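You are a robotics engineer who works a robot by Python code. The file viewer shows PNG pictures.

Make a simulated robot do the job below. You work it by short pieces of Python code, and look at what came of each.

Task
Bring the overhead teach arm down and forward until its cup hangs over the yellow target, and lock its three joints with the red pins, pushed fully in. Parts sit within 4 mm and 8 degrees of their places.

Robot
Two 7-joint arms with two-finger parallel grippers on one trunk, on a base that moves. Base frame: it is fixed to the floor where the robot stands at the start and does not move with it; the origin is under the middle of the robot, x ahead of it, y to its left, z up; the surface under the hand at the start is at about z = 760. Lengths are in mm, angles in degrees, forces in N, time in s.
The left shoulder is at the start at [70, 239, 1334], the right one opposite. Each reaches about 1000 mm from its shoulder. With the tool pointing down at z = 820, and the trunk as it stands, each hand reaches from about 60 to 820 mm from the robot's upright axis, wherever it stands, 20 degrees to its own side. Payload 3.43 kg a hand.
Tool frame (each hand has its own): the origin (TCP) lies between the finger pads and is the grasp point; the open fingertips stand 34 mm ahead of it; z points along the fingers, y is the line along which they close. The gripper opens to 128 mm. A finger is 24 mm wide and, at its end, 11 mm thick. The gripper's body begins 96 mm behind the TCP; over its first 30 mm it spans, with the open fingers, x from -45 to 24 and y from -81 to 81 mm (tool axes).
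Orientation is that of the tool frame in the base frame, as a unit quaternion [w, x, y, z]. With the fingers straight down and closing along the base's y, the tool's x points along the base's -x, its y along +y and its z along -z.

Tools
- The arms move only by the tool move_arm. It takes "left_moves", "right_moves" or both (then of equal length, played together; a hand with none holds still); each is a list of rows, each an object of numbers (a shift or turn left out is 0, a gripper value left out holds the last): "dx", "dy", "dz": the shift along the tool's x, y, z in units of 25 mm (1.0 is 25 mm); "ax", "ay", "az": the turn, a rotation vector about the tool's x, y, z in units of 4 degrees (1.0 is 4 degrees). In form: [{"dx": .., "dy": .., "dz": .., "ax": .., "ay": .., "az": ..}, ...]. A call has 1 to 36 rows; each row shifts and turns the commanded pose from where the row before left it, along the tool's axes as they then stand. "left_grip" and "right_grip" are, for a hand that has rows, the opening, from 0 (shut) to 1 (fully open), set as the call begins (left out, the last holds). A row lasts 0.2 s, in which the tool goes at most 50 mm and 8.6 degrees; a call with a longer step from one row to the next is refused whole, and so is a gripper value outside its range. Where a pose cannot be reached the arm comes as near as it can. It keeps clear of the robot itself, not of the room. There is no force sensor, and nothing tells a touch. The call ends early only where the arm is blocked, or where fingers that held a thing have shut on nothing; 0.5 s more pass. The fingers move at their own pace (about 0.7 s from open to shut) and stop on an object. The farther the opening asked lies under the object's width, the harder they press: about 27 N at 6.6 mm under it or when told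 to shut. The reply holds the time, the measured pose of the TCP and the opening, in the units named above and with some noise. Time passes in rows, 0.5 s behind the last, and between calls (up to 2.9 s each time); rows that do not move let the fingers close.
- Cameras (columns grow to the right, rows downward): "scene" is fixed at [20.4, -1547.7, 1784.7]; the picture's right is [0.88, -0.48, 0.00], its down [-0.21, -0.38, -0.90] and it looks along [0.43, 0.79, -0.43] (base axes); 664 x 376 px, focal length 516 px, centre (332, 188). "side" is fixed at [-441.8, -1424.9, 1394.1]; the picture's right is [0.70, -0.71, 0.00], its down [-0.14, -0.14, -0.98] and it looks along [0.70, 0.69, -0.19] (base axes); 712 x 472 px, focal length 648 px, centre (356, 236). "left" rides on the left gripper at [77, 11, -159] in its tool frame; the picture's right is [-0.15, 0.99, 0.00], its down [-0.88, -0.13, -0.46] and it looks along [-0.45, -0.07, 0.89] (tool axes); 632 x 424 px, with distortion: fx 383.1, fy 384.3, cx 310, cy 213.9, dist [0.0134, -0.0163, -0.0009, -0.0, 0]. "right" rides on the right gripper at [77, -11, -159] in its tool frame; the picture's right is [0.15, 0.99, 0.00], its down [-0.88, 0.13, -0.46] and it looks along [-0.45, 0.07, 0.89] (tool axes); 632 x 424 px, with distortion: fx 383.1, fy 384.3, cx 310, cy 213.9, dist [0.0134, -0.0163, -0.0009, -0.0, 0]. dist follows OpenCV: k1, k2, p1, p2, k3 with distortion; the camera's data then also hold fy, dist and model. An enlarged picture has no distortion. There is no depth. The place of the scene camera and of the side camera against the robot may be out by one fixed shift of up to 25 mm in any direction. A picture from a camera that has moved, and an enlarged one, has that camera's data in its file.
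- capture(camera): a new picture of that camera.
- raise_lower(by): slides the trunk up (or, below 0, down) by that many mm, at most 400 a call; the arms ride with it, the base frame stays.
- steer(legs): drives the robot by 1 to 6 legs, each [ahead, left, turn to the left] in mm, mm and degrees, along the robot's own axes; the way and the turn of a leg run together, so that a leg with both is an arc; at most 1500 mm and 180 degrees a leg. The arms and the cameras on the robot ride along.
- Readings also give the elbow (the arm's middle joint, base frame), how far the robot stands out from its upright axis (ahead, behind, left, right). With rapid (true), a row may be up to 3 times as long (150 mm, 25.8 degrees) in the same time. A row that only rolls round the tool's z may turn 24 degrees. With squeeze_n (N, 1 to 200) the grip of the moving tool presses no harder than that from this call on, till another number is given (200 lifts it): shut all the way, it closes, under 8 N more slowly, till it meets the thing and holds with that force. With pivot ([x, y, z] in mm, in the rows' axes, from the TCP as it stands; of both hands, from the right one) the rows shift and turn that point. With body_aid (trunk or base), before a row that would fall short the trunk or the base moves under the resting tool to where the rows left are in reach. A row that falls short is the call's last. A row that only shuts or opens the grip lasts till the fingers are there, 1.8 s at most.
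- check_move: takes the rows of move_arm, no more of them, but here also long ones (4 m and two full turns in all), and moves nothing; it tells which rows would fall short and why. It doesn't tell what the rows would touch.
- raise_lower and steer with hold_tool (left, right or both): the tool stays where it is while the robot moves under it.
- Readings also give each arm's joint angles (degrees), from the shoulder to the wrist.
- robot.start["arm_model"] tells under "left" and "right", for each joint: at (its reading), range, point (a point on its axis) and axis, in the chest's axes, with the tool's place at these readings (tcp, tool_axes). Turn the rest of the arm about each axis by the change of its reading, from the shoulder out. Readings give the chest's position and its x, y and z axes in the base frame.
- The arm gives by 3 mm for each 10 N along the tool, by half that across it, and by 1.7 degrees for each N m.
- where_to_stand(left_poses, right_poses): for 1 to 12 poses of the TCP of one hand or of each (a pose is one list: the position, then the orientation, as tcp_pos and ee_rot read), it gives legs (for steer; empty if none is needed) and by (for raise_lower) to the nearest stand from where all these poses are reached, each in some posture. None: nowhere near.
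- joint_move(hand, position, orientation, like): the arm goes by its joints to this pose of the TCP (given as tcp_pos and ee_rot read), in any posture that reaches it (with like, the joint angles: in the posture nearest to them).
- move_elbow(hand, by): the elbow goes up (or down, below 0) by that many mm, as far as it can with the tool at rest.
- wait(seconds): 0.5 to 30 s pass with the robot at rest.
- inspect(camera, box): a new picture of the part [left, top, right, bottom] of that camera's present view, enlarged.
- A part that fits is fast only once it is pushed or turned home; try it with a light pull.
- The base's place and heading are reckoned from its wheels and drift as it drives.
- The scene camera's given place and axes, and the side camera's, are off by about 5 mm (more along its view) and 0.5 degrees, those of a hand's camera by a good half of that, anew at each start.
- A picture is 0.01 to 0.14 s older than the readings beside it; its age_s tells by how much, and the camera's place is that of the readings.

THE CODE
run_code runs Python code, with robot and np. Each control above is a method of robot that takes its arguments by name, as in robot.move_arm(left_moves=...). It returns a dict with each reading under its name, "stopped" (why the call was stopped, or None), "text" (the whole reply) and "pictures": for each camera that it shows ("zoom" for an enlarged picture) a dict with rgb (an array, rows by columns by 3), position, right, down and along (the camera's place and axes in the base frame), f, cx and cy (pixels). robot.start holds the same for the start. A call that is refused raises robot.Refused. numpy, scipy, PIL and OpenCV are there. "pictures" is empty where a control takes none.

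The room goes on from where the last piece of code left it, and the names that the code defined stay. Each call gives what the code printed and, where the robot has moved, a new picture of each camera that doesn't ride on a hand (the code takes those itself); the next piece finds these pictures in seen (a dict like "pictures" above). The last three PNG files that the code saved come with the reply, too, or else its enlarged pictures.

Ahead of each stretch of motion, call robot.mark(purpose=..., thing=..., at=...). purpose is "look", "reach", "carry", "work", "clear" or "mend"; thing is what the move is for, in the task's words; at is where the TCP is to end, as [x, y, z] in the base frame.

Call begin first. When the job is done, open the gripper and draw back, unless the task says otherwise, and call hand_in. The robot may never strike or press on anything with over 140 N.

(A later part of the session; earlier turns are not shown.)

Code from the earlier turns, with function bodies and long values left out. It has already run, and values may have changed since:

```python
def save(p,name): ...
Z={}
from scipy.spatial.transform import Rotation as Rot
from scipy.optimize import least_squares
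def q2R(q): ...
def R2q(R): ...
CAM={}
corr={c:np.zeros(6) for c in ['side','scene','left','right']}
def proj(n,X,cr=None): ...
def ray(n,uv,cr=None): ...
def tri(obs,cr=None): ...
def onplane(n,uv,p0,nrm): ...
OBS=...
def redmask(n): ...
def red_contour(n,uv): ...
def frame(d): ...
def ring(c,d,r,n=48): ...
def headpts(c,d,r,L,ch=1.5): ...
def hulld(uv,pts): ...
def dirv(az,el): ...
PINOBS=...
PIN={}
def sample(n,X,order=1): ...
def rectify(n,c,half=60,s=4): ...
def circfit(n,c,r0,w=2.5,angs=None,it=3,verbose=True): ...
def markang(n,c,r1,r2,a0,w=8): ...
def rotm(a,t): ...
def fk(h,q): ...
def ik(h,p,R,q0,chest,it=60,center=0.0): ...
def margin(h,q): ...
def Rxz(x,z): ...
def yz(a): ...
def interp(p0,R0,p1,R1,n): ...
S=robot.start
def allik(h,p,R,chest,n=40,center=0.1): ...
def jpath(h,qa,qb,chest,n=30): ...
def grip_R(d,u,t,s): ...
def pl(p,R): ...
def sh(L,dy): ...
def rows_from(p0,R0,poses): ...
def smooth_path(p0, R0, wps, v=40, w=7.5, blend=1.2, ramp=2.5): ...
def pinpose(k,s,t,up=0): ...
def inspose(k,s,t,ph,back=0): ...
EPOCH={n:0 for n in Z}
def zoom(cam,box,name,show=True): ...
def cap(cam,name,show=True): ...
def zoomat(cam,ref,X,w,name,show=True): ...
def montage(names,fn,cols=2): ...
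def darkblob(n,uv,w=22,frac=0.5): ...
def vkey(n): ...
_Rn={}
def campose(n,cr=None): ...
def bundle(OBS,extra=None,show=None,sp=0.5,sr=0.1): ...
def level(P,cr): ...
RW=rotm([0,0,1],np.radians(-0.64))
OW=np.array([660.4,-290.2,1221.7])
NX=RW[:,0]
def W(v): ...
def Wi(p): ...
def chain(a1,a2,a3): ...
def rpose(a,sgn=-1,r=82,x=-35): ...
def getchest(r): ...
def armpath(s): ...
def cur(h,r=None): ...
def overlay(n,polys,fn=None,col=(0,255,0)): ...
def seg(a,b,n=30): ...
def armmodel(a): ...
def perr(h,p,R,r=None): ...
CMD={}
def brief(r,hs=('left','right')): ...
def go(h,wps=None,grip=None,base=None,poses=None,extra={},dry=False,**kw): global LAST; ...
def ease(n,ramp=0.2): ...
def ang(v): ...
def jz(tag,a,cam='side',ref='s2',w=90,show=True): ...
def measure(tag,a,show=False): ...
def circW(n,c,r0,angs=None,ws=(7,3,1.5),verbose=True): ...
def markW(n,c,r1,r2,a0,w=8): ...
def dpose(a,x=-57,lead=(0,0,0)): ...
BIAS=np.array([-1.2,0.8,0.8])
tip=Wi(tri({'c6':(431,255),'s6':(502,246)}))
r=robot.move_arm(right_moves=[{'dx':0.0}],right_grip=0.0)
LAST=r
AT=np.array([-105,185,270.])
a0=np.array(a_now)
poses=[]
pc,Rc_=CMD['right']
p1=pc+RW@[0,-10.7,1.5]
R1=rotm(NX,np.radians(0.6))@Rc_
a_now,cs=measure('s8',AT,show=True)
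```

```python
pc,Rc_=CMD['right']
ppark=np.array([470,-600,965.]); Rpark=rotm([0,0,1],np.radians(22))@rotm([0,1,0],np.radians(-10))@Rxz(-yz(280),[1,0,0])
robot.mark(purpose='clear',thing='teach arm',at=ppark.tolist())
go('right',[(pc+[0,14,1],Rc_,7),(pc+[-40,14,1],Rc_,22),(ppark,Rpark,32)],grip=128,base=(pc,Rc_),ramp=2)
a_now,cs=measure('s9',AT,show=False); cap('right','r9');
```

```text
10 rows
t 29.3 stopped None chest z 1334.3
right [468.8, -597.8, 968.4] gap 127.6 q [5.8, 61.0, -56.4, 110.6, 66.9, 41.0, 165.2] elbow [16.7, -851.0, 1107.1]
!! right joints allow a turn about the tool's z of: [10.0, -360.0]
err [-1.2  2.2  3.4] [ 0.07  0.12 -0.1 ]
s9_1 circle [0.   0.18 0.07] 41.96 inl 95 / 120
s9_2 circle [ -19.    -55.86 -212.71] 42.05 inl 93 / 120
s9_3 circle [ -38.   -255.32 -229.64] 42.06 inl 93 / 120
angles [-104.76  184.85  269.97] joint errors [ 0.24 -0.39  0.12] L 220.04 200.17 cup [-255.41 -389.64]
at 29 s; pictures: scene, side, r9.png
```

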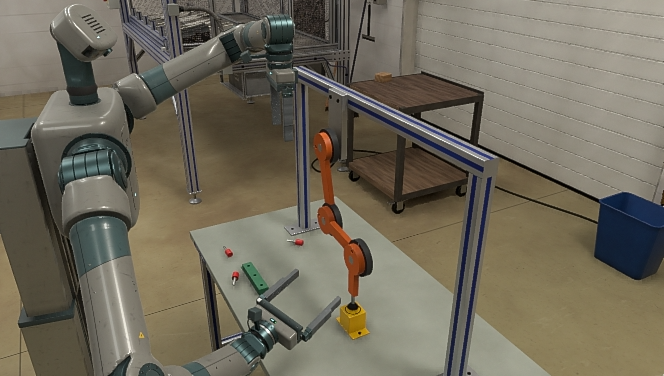

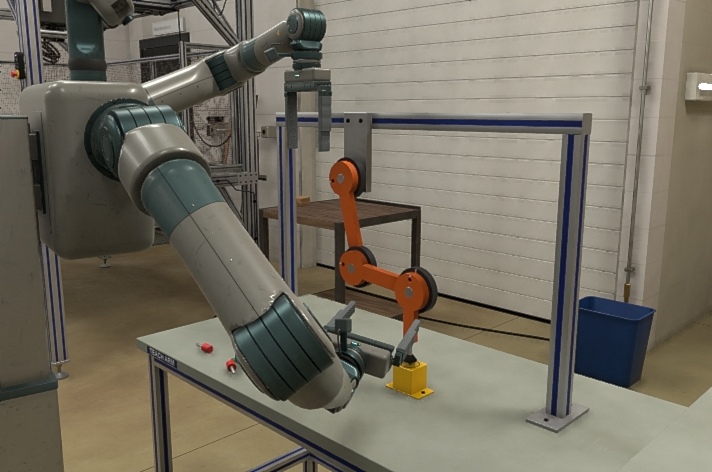

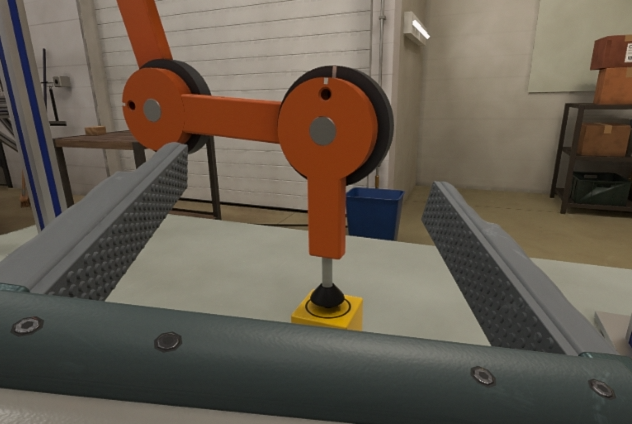

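```python
def fitpin(h,t,x0=None,fix={},zpr=None,verbose=True,wt=1.0):
    cons={n:red_contour(n,uv) for n,uv in h.items()}
    if x0 is None:
        c0=tri(h); d0=tri(t)-c0; x0=[*c0,np.degrees(np.arctan2(d0[1],d0[0])),0,11,26,49]
    c0=np.array(x0[:3])
    def res(x):
        c=x[:3]; d=dirv(x[3],x[4]); r=[]
        for n in h:
            s=np.linalg.norm(c-Z[n]['position'])/Z[n]['f']
            r+=list((hulld(proj(n,headpts(c,d,x[5],x[6])),cons[n])+0.5)*s*3/np.sqrt(len(cons[n])))
        for n in t: r+=list((proj(n,c+d*x[7])-t[n])*np.linalg.norm(c-Z[n]['position'])/Z[n]['f']*wt)
        for i,v in fix.items(): r.append((x[i]-v)*20)
        return np.array(r)
    s=least_squares(res,x0,loss='soft_l1',f_scale=0.1)
    if verbose: print('pin',s.x,'cost',round(s.cost,2))
    return s.x
PINOBS['C'][0]['l1_f']=(88,263); PINOBS['C'][1]['l1_f']=(190,115)
PINOBS['A'][0]['r1_g']=(490,112); PINOBS['A'][1]['r1_g']=(378,51)
for k,(h,t) in PINOBS.items(): PIN[k]=fitpin({n:v for n,v in h.items() if not(k=='A' and n in('c','c_pins'))},t,fix={4:0})
def offs(t):
    t=np.radians(t); return 12*np.cos(t)+34*np.sin(t)+4.5-13, 12*np.sin(t)+34*np.cos(t)+2.5-11
def pinpose(k,s,t,up=0):
    d=dirv(PIN[k][3],0); a,b=offs(t); return PIN[k][:3]-a*d+[0,0,b+up],grip_R(d,[0,0,1],t,s)
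print(offs(10))
robot.mark(purpose='reach',thing='red pin',at=[float(v) for v in pinpose('B',-1,10)[0]])
go('left',[pinpose('B',-1,10,60)],grip=50,v=42)
cap('left','l10')
```

```text
pin [ 408.14 -162.33  774.13 -115.75   -0.     10.7    24.62   48.61] cost 8.94
pin [433.63 -19.05 773.79  93.44  -0.    10.53  25.77  49.56] cost 1.83
pin [682.4  -74.3  773.25 133.73  -0.    10.51  25.47  49.12] cost 3.19
(np.float64(9.221731076822127), np.float64(27.067241734418232))
17 rows
t 33.7 stopped None chest z 1333.8
left [435.1, -26.4, 858.9] gap 49.8 q [70.8, 51.5, -114.1, 130.0, -124.5, 79.6, 11.2] elbow [452.3, 242.4, 1229.3]
!! left joints allow a turn about the tool's z of: [200.0, -190.0]
err [ 0.92  1.85 -1.96] [-0.26 -0.12 -0.28]
at 34 s; pictures: scene, side, l10.png
```

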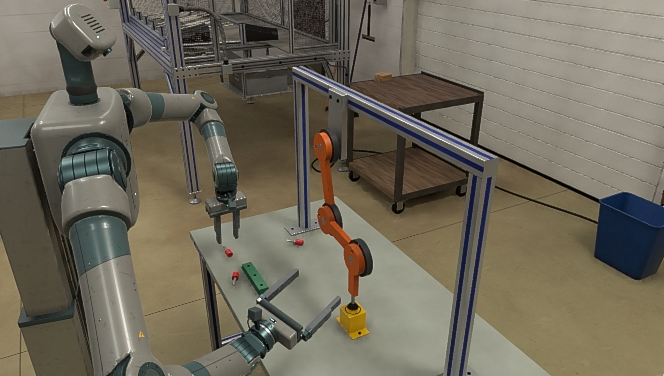

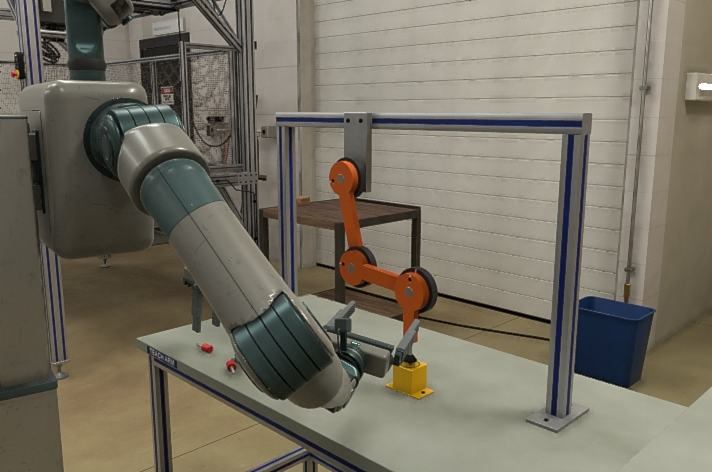

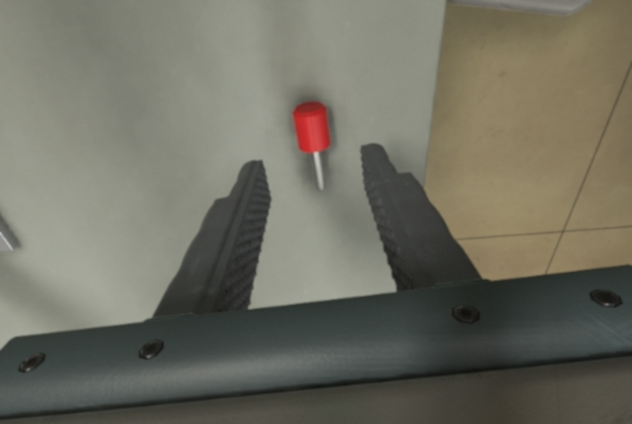

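```python
def pinmodel(c,d,r=10.7,L=26,T=49,rs=3.5):
    return [ring(c+d*L/2,d,r,36),ring(c-d*(L/2-1.5),d,r,36),ring(c+d*(T-3),d,rs,12),ring(c+d*T,d,1.5,8)]
def fingermodel(h,r=None):
    p,R=cur(h,r); g=(r or LAST)[h+'_finger_gap']/2; out=[]
    for s in (-1,1):
        cs_=[(12,s*g,34),(12,s*(g+11),34),(-12,s*(g+11),34),(-12,s*g,34)]
        for i in range(4): out+=[p+seg(cs_[i],cs_[(i+1)%4],8)@R.T,p+seg(cs_[i],np.array(cs_[i])-[0,0,30],8)@R.T]
    return out
def lookpin(k,tag,ref):
    c=PIN[k][:3]; d=dirv(PIN[k][3],0); ims=[]
    zoomat('left',ref,c+d*17,170,tag+'_l',0); zoomat('side','s2',c+[0,0,25],90,tag+'_s',0); zoomat('scene','c2',c+[0,0,25],80,tag+'_c',0)
    montage([overlay(tag+x,pinmodel(c,d)+fingermodel('left')) for x in('_l','_s','_c')],'o.png')
lookpin('B','b10','l10')
```

```text
at 34 s; pictures: o.png
```

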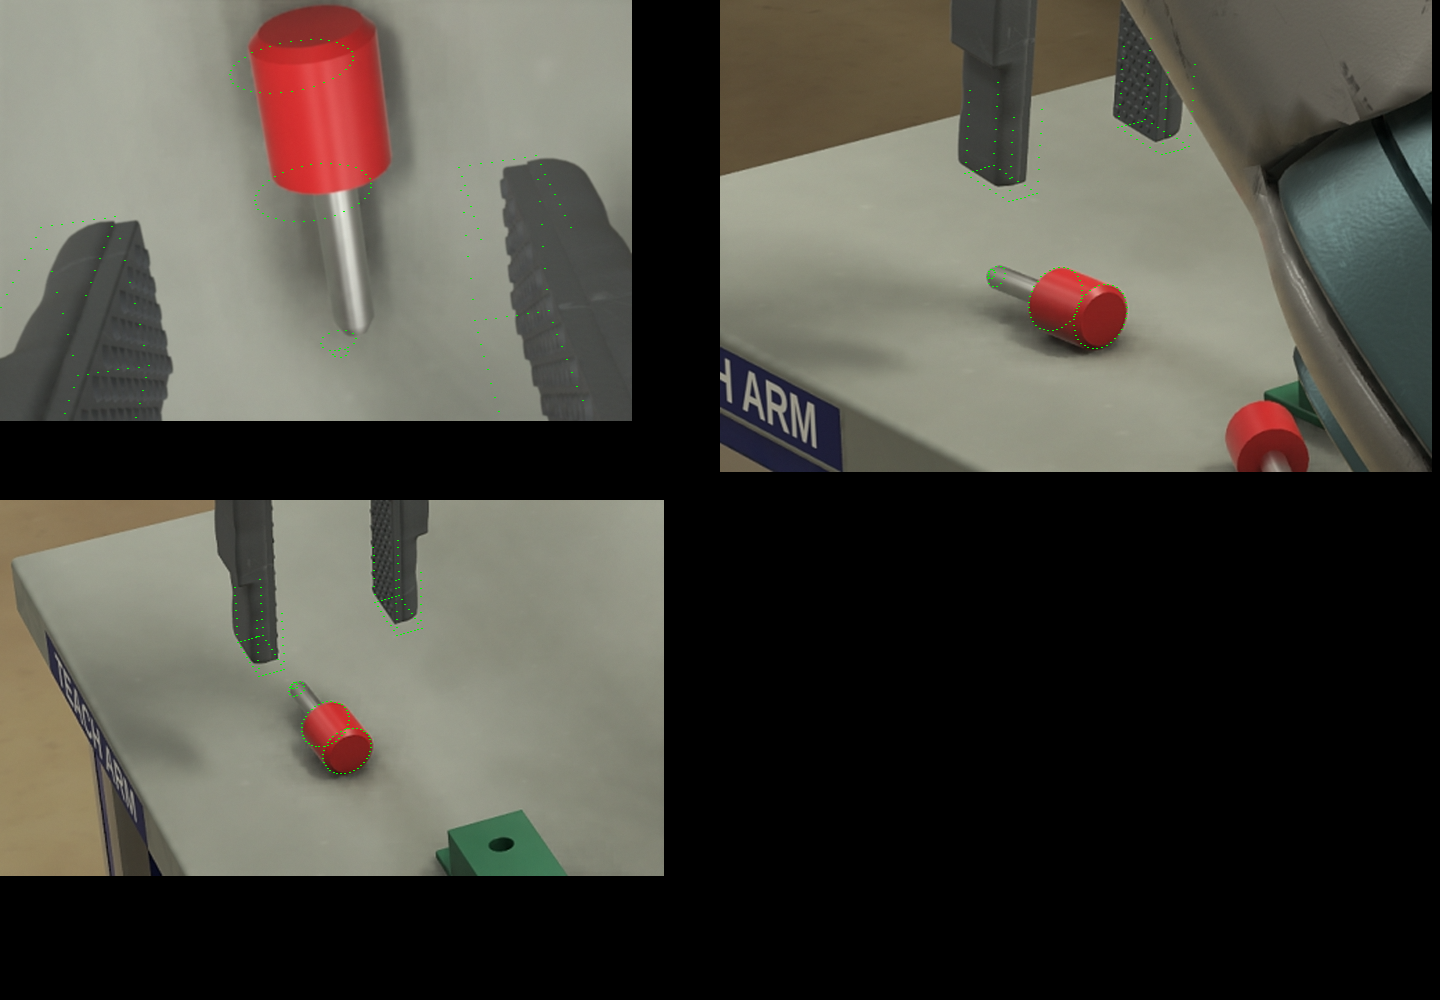

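```python
zoom('right',[130,120,240,200],'r9_f1',0); zoom('right',[380,160,490,240],'r9_f2',0); zoom('right',[90,55,230,155],'r9_2',0); zoom('right',[250,60,410,185],'r9_3',0)
montage(['r9_f1','r9_f2','r9_2','r9_3'],'o.png'); R9=dict(LAST)
cap('right','r10',0); print(Z['r9']['position'],Z['r10']['position'],Z['r9_2']['position']); brief(LAST)
zoomat('scene','c2',W(cs[1]),80,'c9_2',0); zoomat('scene','c2',W(cs[2]),80,'c9_3',0); montage(['c9_2','c9_3','s9_2','s9_3'],'o2.png')
```

```text
[ 313.2 -662.9 1017. ] [ 312.7 -662.4 1017.9] [ 312.7 -662.4 1017.9]
t 33.7 stopped None chest z 1333.8
left [435.1, -26.4, 858.9] gap 49.8 q [70.8, 51.5, -114.1, 130.0, -124.5, 79.6, 11.2] elbow [452.3, 242.4, 1229.3]
right [469.9, -596.8, 968.2] gap 127.6 q [5.8, 60.9, -56.4, 110.4, 66.8, 41.0, 165.4] elbow [18.1, -851.6, 1104.7]
!! left joints allow a turn about the tool's z of: [200.0, -190.0]
at 34 s; pictures: o.png, o2.png
```

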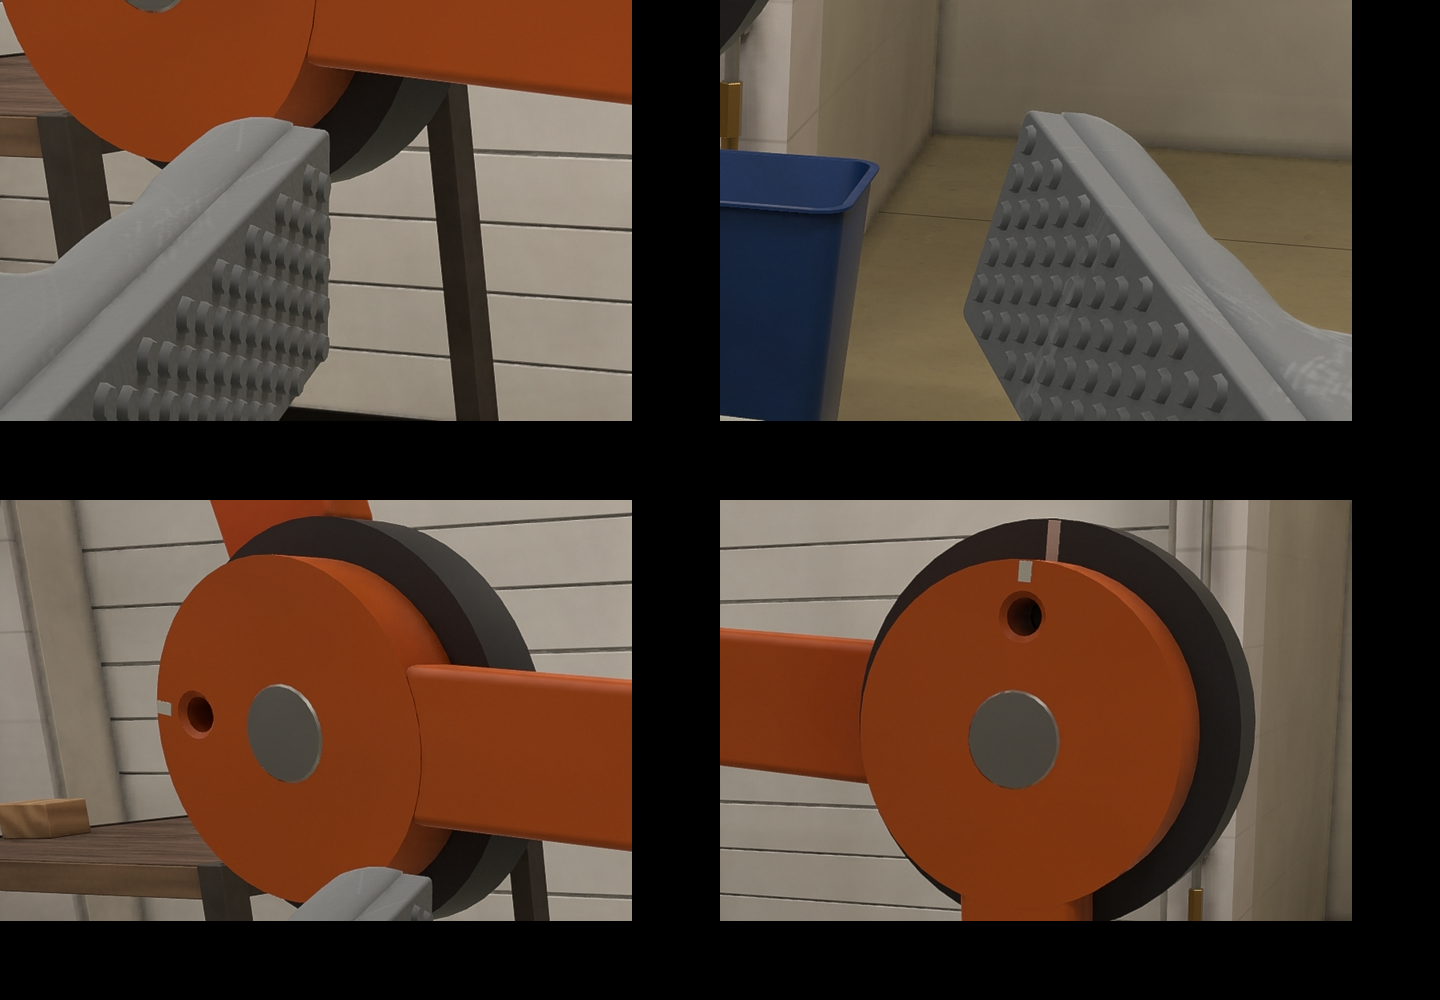

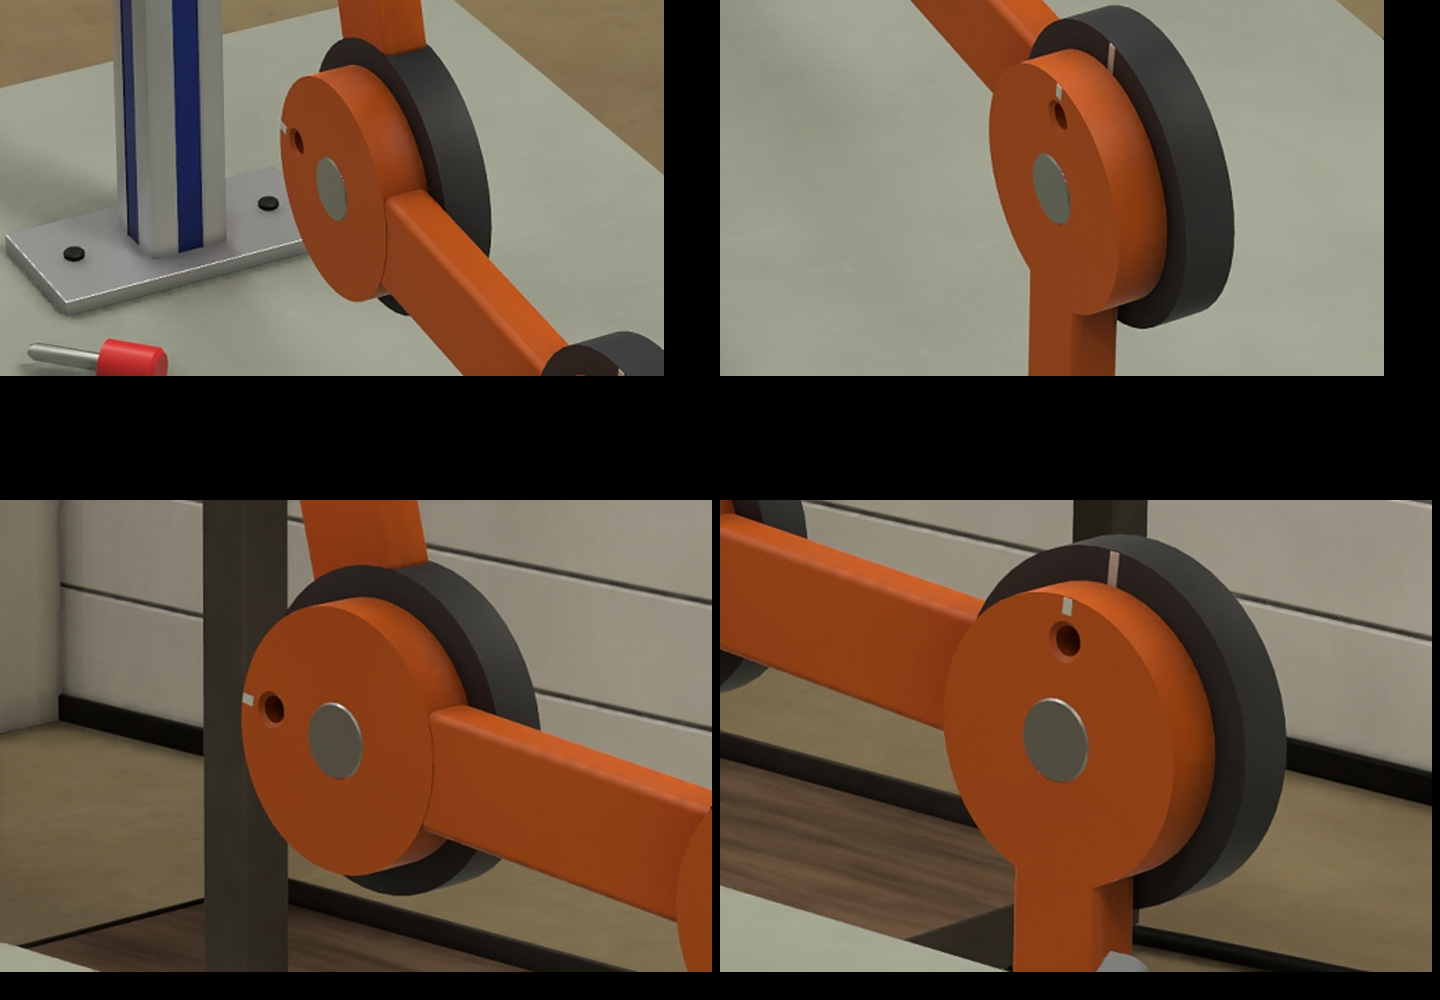

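```python
def camR(n): campose(n); return _Rn[vkey(n)]
NOM={}
for h,prs in {'left':[('l0',S),('l10',LAST)],'right':[('r0',S),('r10',LAST)]}.items():
    for n,r in prs:
        p,R=cur(h,r); print(h,R.T@(Z[n]['position']-p),(R.T@camR(n)).T.round(4).tolist())
    NOM[h]=(np.mean([cur(h,r)[1].T@(Z[n]['position']-cur(h,r)[0]) for n,r in prs],0),Rot.from_matrix([cur(h,r)[1].T@camR(n) for n,r in prs]).mean().as_matrix())
def toolpic(n):
    h=CAM[n]; m=n+'_T'; Z[m]={k:v for k,v in Z[n].items() if k!='_k'}; p,R=NOM[h]
    Z[m].update(position=p,right=R[:,0],down=R[:,1],along=R[:,2]); CAM[m]=h; EPOCH[m]=1; return m
def toolpose(n,cr=None):
    C,R=campose(n,cr); Ct,Rt=campose(toolpic(n) if n+'_T' not in Z else n+'_T',cr); Rw=R@Rt.T; return C-Rw@Ct,Rw
# disc centres as seen in each picture
for key,j,pics in [('D2',cs[1],['s9_2','c9_2','r9_2']),('D3',cs[2],['s9_3','c9_3','r9_3']),('D1',cs[0],['s9_1','c_j1','l1_j'])]:
    OBS[key]={}
    for n in pics:
        c0=j
        if n=='r9_2': c0=Wi(onplane(n,(285,233),W(j),NX))
        if n=='r9_3': c0=Wi(onplane(n,(294,239),W(j),NX))
        c,_=circW(n,c0,42); OBS[key][n]=tuple(proj(n,W(c)))
c,_=circW('r3_j',[-38.6,31.3,-87.5],12,angs=np.arange(90,270,3.)); OBS['J3']['r3_j']=tuple(proj('r3_j',W(c)))
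OBS['J1']['r4']=(515.5,91)
# pin B's head centre and tip in each picture
OBS['Bc']={};OBS['Bt']={}
hB=dict(PINOBS['B'][0]); tB=dict(PINOBS['B'][1]); hB['b10_l']=(320,100); tB['b10_l']=(358,334)
for n in hB:
    x=fitpin({n:hB[n]},{n:tB[n]},x0=PIN['B'],fix={3:93.44,4:0,5:10.8,6:26,7:49.6},wt=0.1); OBS['Bc'][n]=tuple(proj(n,x[:3])); OBS['Bt'][n]=tB[n]
for n in ['b10_l','r9_f1','r9_f2','r6']: toolpic(n)
def extra(P,cr):
    r=level(P,cr)
    for a,ua,b,ub,g in [('b10_l_T',(138,221),'b10_l_T',(503,165),49.8),('r9_f1_T',(328,131),'r9_f2_T',(308,112),127.6)]:
        ea=(proj(a,[11.3,-g/2-1.1,33.5],cr)-ua)*205/Z[a]['f']; eb=(proj(b,[11.3,g/2+1.1,33.5],cr)-ub)*205/Z[b]['f']
        r+=[(ea[0]+eb[0])/2/0.15,(ea[1]+eb[1])/2/0.7,(ea[1]-eb[1])/0.25,(ea[0]-eb[0])/0.7]
    p,R=toolpose('b10_l',cr); sg=np.sign(R[0,1])
    for n,uvs in [('b10_s',[(393,119),(437,141)]),('b10_c',[(374,94),(396,124)])]:
        r+=list((np.mean(proj(n,p+np.array([[-11.3,sg*26,33.5],[11.3,sg*26,33.5]])@R.T,cr),0)-np.mean(uvs,0))*1800/Z[n]['f']/0.6)
    r+=[(np.linalg.norm(P['D2']-P['D1'])-np.hypot(220,19))/0.3,(np.linalg.norm(P['D2']-P['D3'])-np.hypot(200,19))/0.3]
    return r
P=bundle(OBS,extra,sp=0.7,sr=0.12); print(np.round(extra(P,corr),1))
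```

```text
left [  77.98   11.06 -159.2 ] [[-0.1466, 0.9892, -0.0015], [-0.881, -0.1313, -0.4545], [-0.4498, -0.0653, 0.8907]]
left [  76.86   13.32 -160.02] [[-0.1443, 0.9895, -0.0003], [-0.8801, -0.1285, -0.4571], [-0.4523, -0.0657, 0.8894]]
right [  77.1    -9.68 -160.12] [[0.1466, 0.9892, 0.0006], [-0.8807, 0.1308, -0.4552], [-0.4503, 0.0662, 0.8904]]
right [  77.42  -11.63 -159.23] [[0.1471, 0.9891, -0.0007], [-0.8796, 0.1305, -0.4574], [-0.4524, 0.0679, 0.8892]]
s9_2 circle [ -19.    -55.86 -212.71] 42.05 inl 93 / 120
c9_2 circle [ -19.    -55.59 -213.17] 41.96 inl 89 / 120
r9_2 circle [ -19.    -60.71 -212.45] 42.04 inl 95 / 120
s9_3 circle [ -38.   -255.32 -229.64] 42.06 inl 92 / 120
c9_3 circle [ -38.   -254.99 -229.95] 41.98 inl 92 / 120
r9_3 circle [ -38.   -260.48 -229.92] 42.16 inl 93 / 120
s9_1 circle [0.   0.19 0.07] 41.96 inl 95 / 120
c_j1 circle [ 0.    0.35 -0.47] 41.92 inl 84 / 120
l1_j circle [ 0.   -0.3  -0.45] 41.99 inl 76 / 120
r3_j circle [-38.6   31.16 -87.95] 11.91 inl 60 / 60
pin [461.22  25.52 754.68  93.44   0.    10.8   26.    49.6 ] cost 0.53
pin [441.99  10.75 754.17  93.44   0.    10.8   26.    49.6 ] cost 0.32
pin [434.38 -14.77 765.29  93.44  -0.    10.8   26.    49.6 ] cost 0.28
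pin [433.28 -19.78 760.95  93.44   0.    10.8   26.    49.6 ] cost 0.27
pin [429.91 -22.99 771.55  93.44  -0.    10.8   26.    49.6 ] cost 0.07
side [10.05 11.39 -0.87  0.15 -0.24 -0.  ]
scene [ 6.91 10.69  9.49 -0.14 -0.32  0.02]
left [-2.84  3.65  2.77  0.   -0.09  0.14]
right [-1.7  -1.07  2.77  0.3   0.27 -0.19]
('left', array([ 427., -130., 1004.])) [-0.24 -0.28  0.15  0.04 -0.01  0.  ]
('left', array([ 445.,   31., 1490.])) [ 0.38  0.17  0.33 -0.06  0.02 -0.03]
('left', array([ 461., -290., 1489.])) [ 1.24 -0.08 -0.55  0.07  0.13  0.02]
('right', array([ 310., -712., 1532.])) [-0.22  0.19 -0.19  0.05  0.05  0.01]
('right', array([ 313., -662., 1018.])) [ 0.12  0.11  0.02 -0.04  0.03 -0.04]
('right', array([ 374., -412., 1532.])) [-0.25 -0.74  0.42  0.07 -0.03  0.04]
('right', array([ 466., -258., 1123.])) [ 0.23 -0.2  -0.12  0.02  0.02  0.01]
('right', array([ 466., -257., 1120.])) [ 0.45  0.93  0.02 -0.08  0.04  0.05]
ep [ 1.43 -0.23 -0.35]
shift [  5.96  -5.26 -11.03] cost 69.7771258073978 153
tc [ 628.86 -547.94  821.33] 0.7
t1 [ 601.63 -574.61  820.33] 2.3
t2 [ 602.07 -520.44  820.52] 2.0
t3 [ 655.97 -575.19  820.73] 1.0
t4 [ 656.27 -521.02  820.56] 2.2
g1 [ 460.57 -150.14  785.71] 0.2
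g2 [ 460.04 -210.23  785.74] 0.3
g3 [ 459.46 -270.25  785.67] 0.5
fs [702.3   27.95 769.85] 0.8
J3 [ 622.91 -260.77 1131.7 ] 0.8
H3 [ 623.63 -232.62 1139.77] 0.6
J2 [ 644.02  -72.75 1200.42] 1.1
H2 [ 644.74  -46.42 1212.73] 0.3
J1 [ 660.95 -292.35 1218.98] 1.0
H1 [ 661.22 -290.02 1247.92] 0.6
M3 [ 642.08 -278.65 1180.25] 0.9
M2 [ 663.29  -90.73 1248.76] 0.3
fs2 [ 694.1  -852.18  769.52] 0.8
D2 [ 641.29 -348.58 1006.58] 0.2
D3 [ 620.54 -547.61  989.6 ] 0.2
D1 [ 661.02 -292.75 1219.21] 0.5
Bc [433.72 -22.23 771.71] 0.6
Bt [430.73  27.52 771.28] 0.8
[ 0.3  0.1 -0.7  0.1 -1.8 -0.2 -0.1 -0.6  0.8 -0.2 -0.3  0.1 -1.  -0.2 -0.3 -0.2]
at 34 s; pictures: none, as the robot has not moved
```

```python
for h,s in [('left',1),('right',-1)]:
    NOM[h]=(np.array([77.2,11*s,-159.3]),Rxz([-0.1463*s,0.9892,0],[-0.4512,-0.0666*s,0.8899]))
for n in ['b10_l','r9_f1','r9_f2','r6']: toolpic(n)
P=bundle(OBS,extra,sp=0.6,sr=0.1); print(np.round(extra(P,corr),1))
def setW():
    global RW,OW,NX
    d=P['fs']-P['fs2']; yaw=-np.arctan2(d[0],d[1]); RW=rotm([0,0,1],yaw); OW=P['D1'].copy(); NX=RW[:,0]; print('yaw',np.degrees(yaw),[Wi(P[k]) for k in('D2','D3','tc')])
setW()
print('tool from picture',toolpose('b10_l')[0],'reading',cur('left')[0],'cmd',CMD['left'][0])
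PIN['B']=fitpin(hB,tB); fitpin(hB,tB,fix={4:0})
for k in 'AC':
    h,t=PINOBS[k]; PIN[k]=fitpin({n:v for n,v in h.items() if not(k=='A' and n in('c','c_pins'))},t,fix={4:0})
lookpin('B','b10','l10')
```

```text
side [10.9   9.97 -0.72  0.11 -0.3   0.01]
scene [ 8.08  9.31  9.74 -0.17 -0.38  0.03]
left [-1.67  3.68  2.35  0.05 -0.04  0.09]
right [-1.31 -0.79  2.34  0.35  0.28 -0.23]
('left', array([ 427., -130., 1004.])) [-0.41 -0.08  0.17  0.01 -0.03  0.  ]
('left', array([ 445.,   31., 1490.])) [ 0.1   0.07  0.33 -0.05 -0.02 -0.04]
('left', array([ 461., -290., 1489.])) [ 0.35 -0.04 -0.53  0.08  0.08  0.01]
('right', array([ 310., -712., 1532.])) [-0.38  0.23 -0.33  0.03  0.03  0.  ]
('right', array([ 313., -662., 1018.])) [-0.2   0.07  0.05 -0.03 -0.02 -0.05]
('right', array([ 374., -412., 1532.])) [-0.02 -0.54  0.47  0.06 -0.02  0.03]
('right', array([ 466., -258., 1123.])) [ 0.09 -0.34 -0.18  0.03  0.01  0.  ]
('right', array([ 466., -257., 1120.])) [ 0.29  0.75  0.05 -0.06  0.02  0.04]
ep [ 1.17 -0.88 -0.35]
shift [ 7.08 -5.37 -9.79] cost 68.39761286689257 153
tc [ 628.43 -547.78  821.51] 0.7
t1 [ 601.22 -574.48  820.54] 2.2
t2 [ 601.6  -520.3   820.72] 2.0
t3 [ 655.57 -575.01  820.88] 1.1
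t4 [ 655.82 -520.83  820.7 ] 2.2
g1 [ 459.71 -150.08  785.94] 0.3
g2 [ 459.22 -210.17  785.98] 0.3
g3 [ 458.7  -270.19  785.92] 0.5
fs [701.28  28.25 769.85] 0.8
J3 [ 622.49 -260.48 1131.89] 0.8
H3 [ 623.19 -232.31 1139.96] 0.6
J2 [ 643.49  -72.38 1200.58] 1.1
H2 [ 644.19  -46.03 1212.89] 0.3
J1 [ 660.68 -291.96 1219.16] 1.1
H1 [ 660.96 -289.63 1248.1 ] 0.6
M3 [ 641.74 -278.32 1180.43] 0.8
M2 [ 662.83  -90.33 1248.91] 0.3
fs2 [ 693.92 -852.06  769.69] 0.8
D2 [ 640.75 -348.44 1006.81] 0.2
D3 [ 620.21 -547.51  989.85] 0.2
D1 [ 660.74 -292.37 1219.38] 0.5
Bc [432.68 -22.16 771.95] 0.6
Bt [429.65  27.61 771.52] 0.8
[ 0.2  0.1 -0.4 -0.1 -1.9 -0.2  0.  -0.4  0.7 -0.1 -0.3 -0.  -1.1 -0.2 -0.3 -0.2]
yaw -0.47925935034904654 [array([ -19.52,  -56.23, -212.57]), array([ -38.4 , -255.47, -229.52]), array([ -30.18, -255.68, -397.87])]
tool from picture [433.1  -26.19 859.56] reading [435.1 -26.4 858.9] cmd [434.18 -28.25 860.86]
pin [432.69 -22.1  771.93  93.49  -0.13  10.55  25.8   49.66] cost 1.92
pin [432.69 -22.1  771.92  93.5   -0.    10.55  25.79  49.61] cost 1.92
pin [ 407.66 -165.31  772.32 -115.63   -0.     10.7    24.59   48.57] cost 8.86
pin [681.44 -76.58 771.1  133.85  -0.    10.51  25.43  49.04] cost 3.24
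at 34 s; pictures: o.png
```

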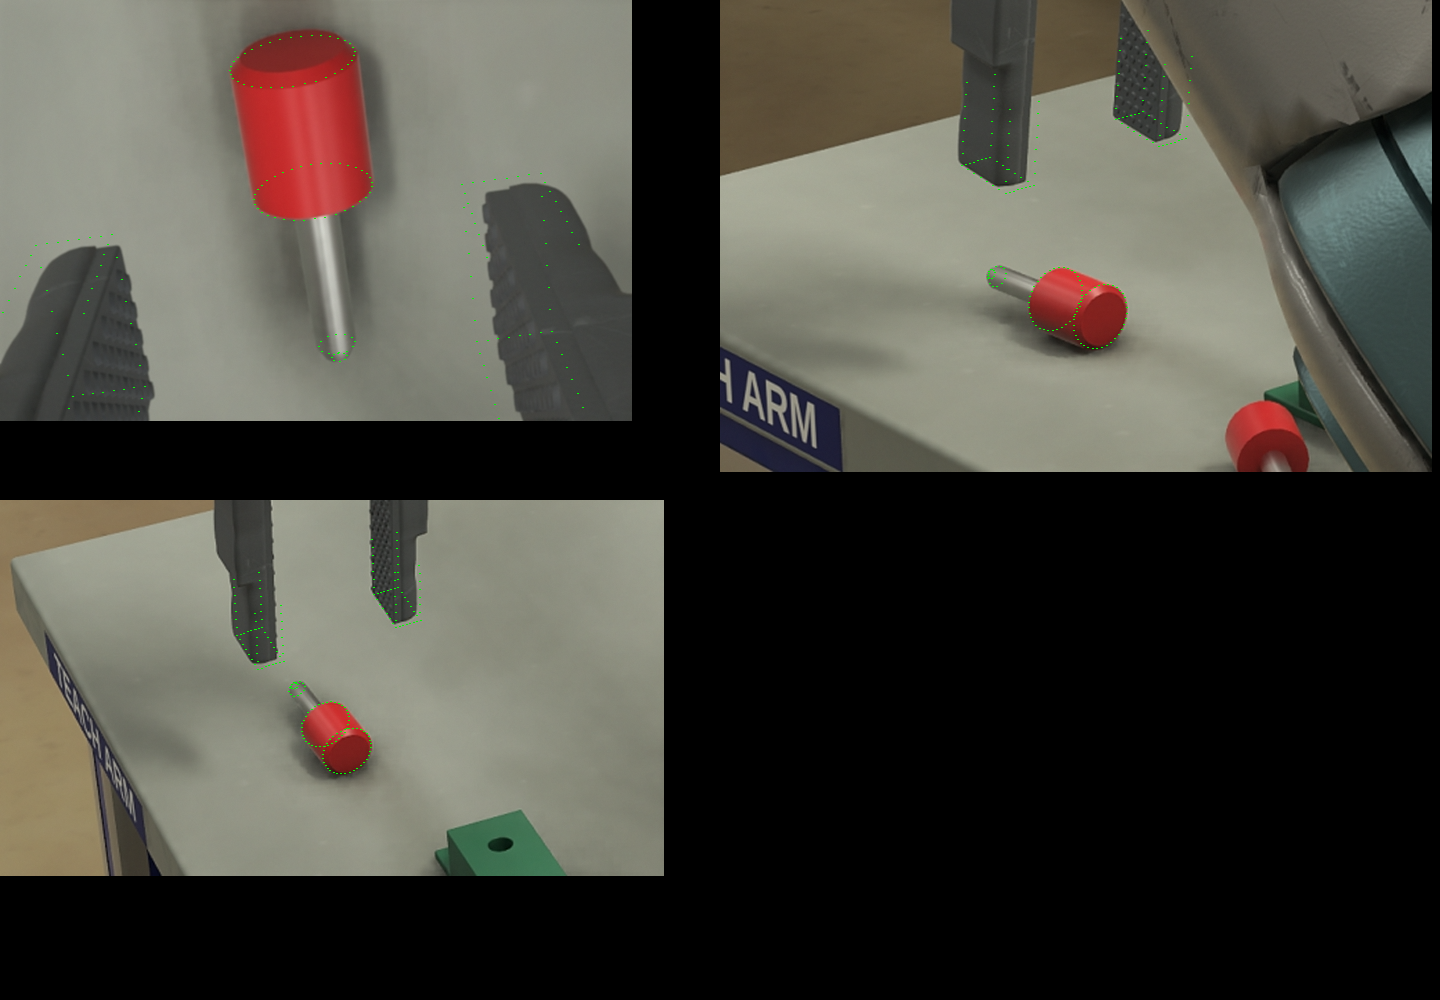

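```python
OBS['Bc']['b10_l']=tuple(proj('b10_l',P['Bc'])); OBS['Bt']['b10_l']=tuple(proj('b10_l',P['Bt']))
base=toolpose('b10_l')
robot.mark(purpose='reach',thing='red pin',at=[float(v) for v in pinpose('B',-1,10)[0]])
go('left',[(*pinpose('B',-1,10),16)],base=base)
cap('left','l11',0); lookpin('B','b11','l11'); print(toolpose('b11_l')[0]-CMD['left'][0])
```

```text
7 rows
t 35.8 stopped None chest z 1333.8
left [433.4, -33.9, 798.9] gap 49.8 q [64.5, 47.9, -114.6, 122.5, -129.0, 75.8, 11.2] elbow [452.3, 224.8, 1189.6]
!! left joints allow a turn about the tool's z of: [200.0, -210.0]
err [ 0.15 -2.6  -0.09] [-0.02  0.09  0.1 ]
[-0.34 -1.89 -0.64]
at 36 s; pictures: scene, side, o.png
```

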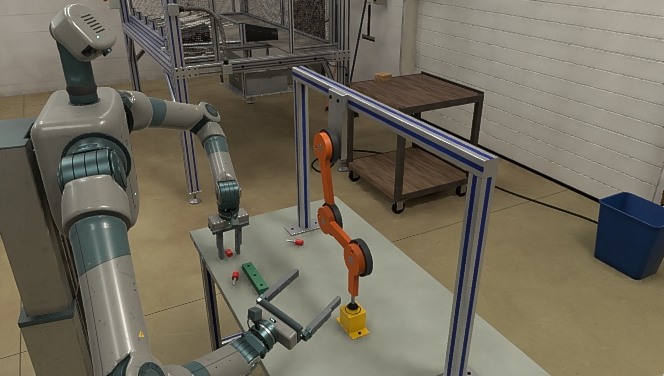

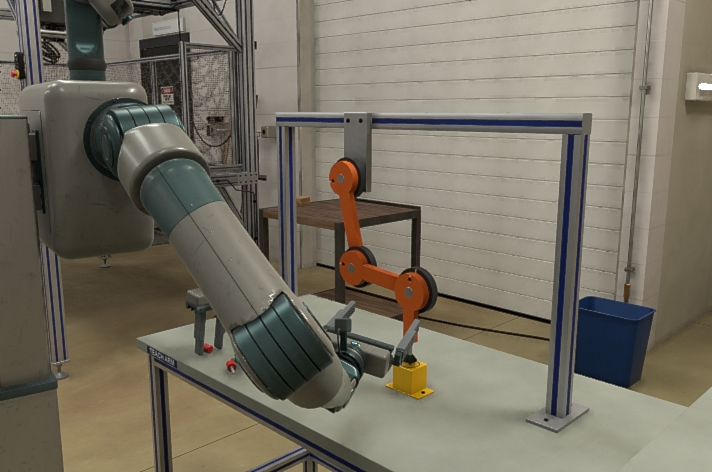

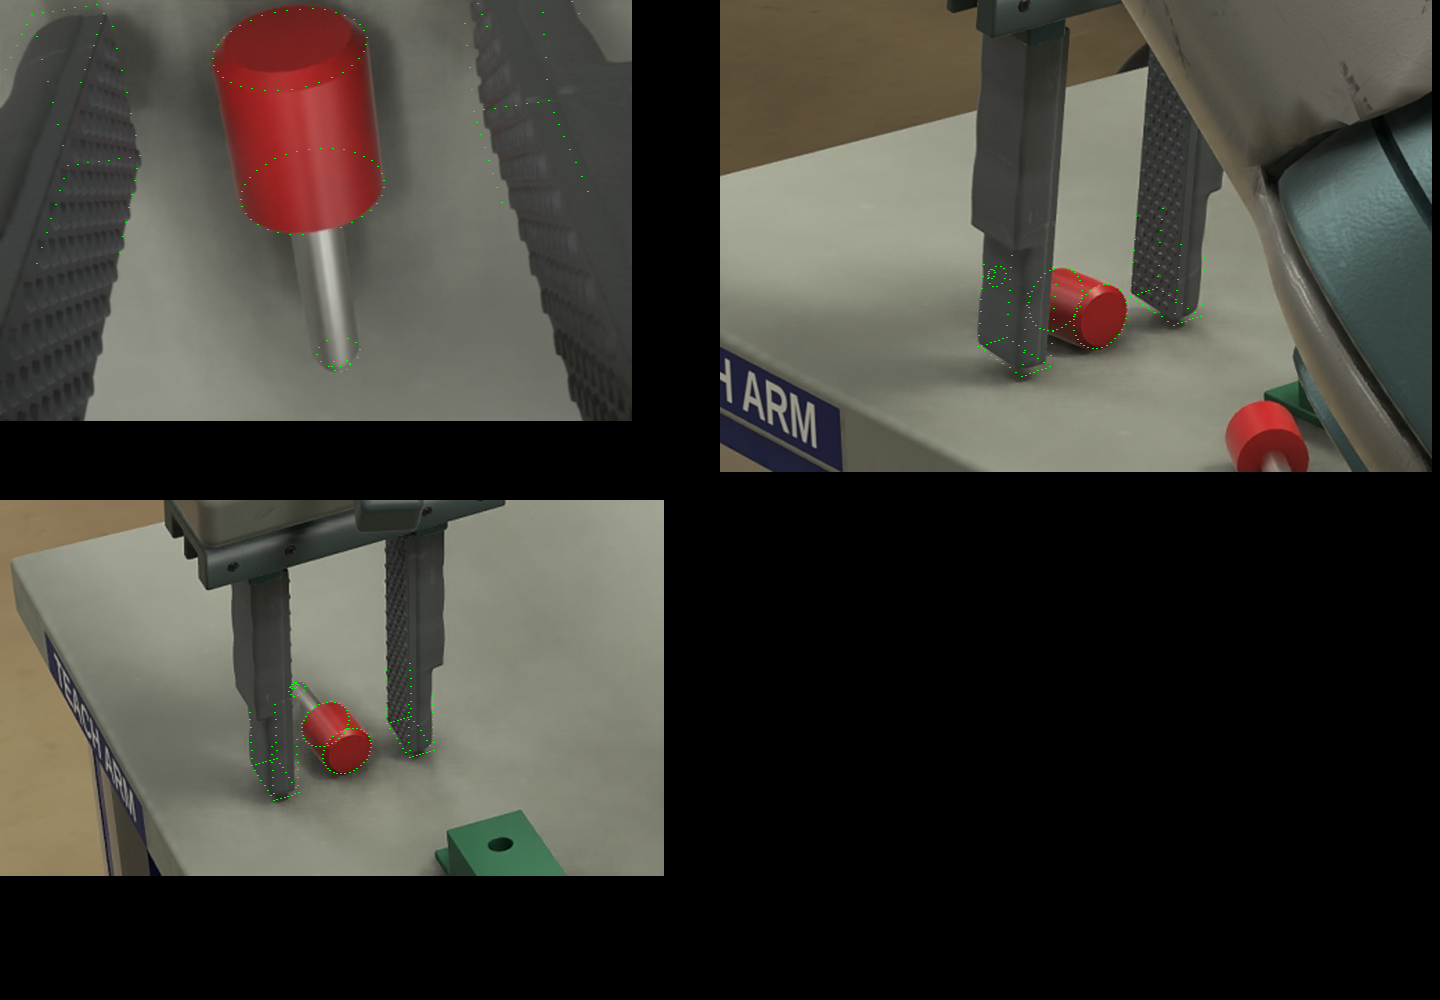

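```python
def shut(h='left',g=0.0):
    global LAST
    r=robot.move_arm(**{h+'_moves':[{'dx':0.0}],h+'_grip':g/128}); LAST=r; brief(r,(h,)); return r
r=shut(); assert 18<r['left_finger_gap']<24
pT,RT=toolpose('b11_l'); cT=RT.T@(PIN['B'][:3]-pT); cT[1]=0; print('head in tool',cT)
AN=np.array([-104.8,184.85,269.97])
HW={1:Wi(P['D1'])+29*yz(AN[0]+90),2:Wi(P['D2'])+29*yz(AN[1]-175),3:Wi(P['D3'])+29*yz(AN[2]-175)}
def inspose(k,s,t,ph,back,cT):
    R=RW@grip_R([1,0,0],yz(ph),t,s); return W(HW[k]-[13+back,0,0])-R@cT,R
pc,Rc_=CMD['left']; pc=pc+[-0.1,-2.1,-0.4]
robot.mark(purpose='carry',thing='red pin',at=[float(v) for v in inspose(2,-1,10,50,0,cT)[0]])
go('left',[(pc+[0,0,50],Rc_,25),inspose(2,-1,10,50,75,cT),(*inspose(2,-1,10,50,50,cT),14)],base=(pc,Rc_),v=38)
def lookins(k,tag,gap=13,right=True):
    c=W(HW[k]-[gap/2+14,0,0]); cap('left',tag,0)
    zoomat('left',tag,c-NX*12,220,tag+'_l',0); zoomat('side','s2',c,70,tag+'_s',0); zoomat('scene','c2',c,60,tag+'_c',0); L=[tag+'_l',tag+'_s',tag+'_c']
    if right: zoomat('right','r10',c,110,tag+'_r',0); L.append(tag+'_r')
    montage(L,'o.png'); return L
lookins(2,'i1')
```

```text
t 36.3 stopped None chest z 1333.8
left [433.2, -33.8, 799.1] gap 20.7 q [64.5, 47.9, -114.6, 122.5, -128.9, 75.8, 11.2] elbow [452.3, 224.8, 1189.6]
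!! left joints allow a turn about the tool's z of: [200.0, -210.0]
head in tool [-6.34  0.   27.95]
20 rows
t 41.6 stopped None chest z 1333.4
left [571.1, -299.8, 1033.2] gap 20.7 q [95.5, 38.7, -118.5, 121.8, -126.2, 29.6, -63.2] elbow [521.2, 157.7, 1354.5]
!! left joints allow a turn about the tool's z of: [150.0, -300.0]
err [4.06 2.46 1.19] [-0.17  0.57  0.4 ]
at 42 s; pictures: scene, side, o.png
```

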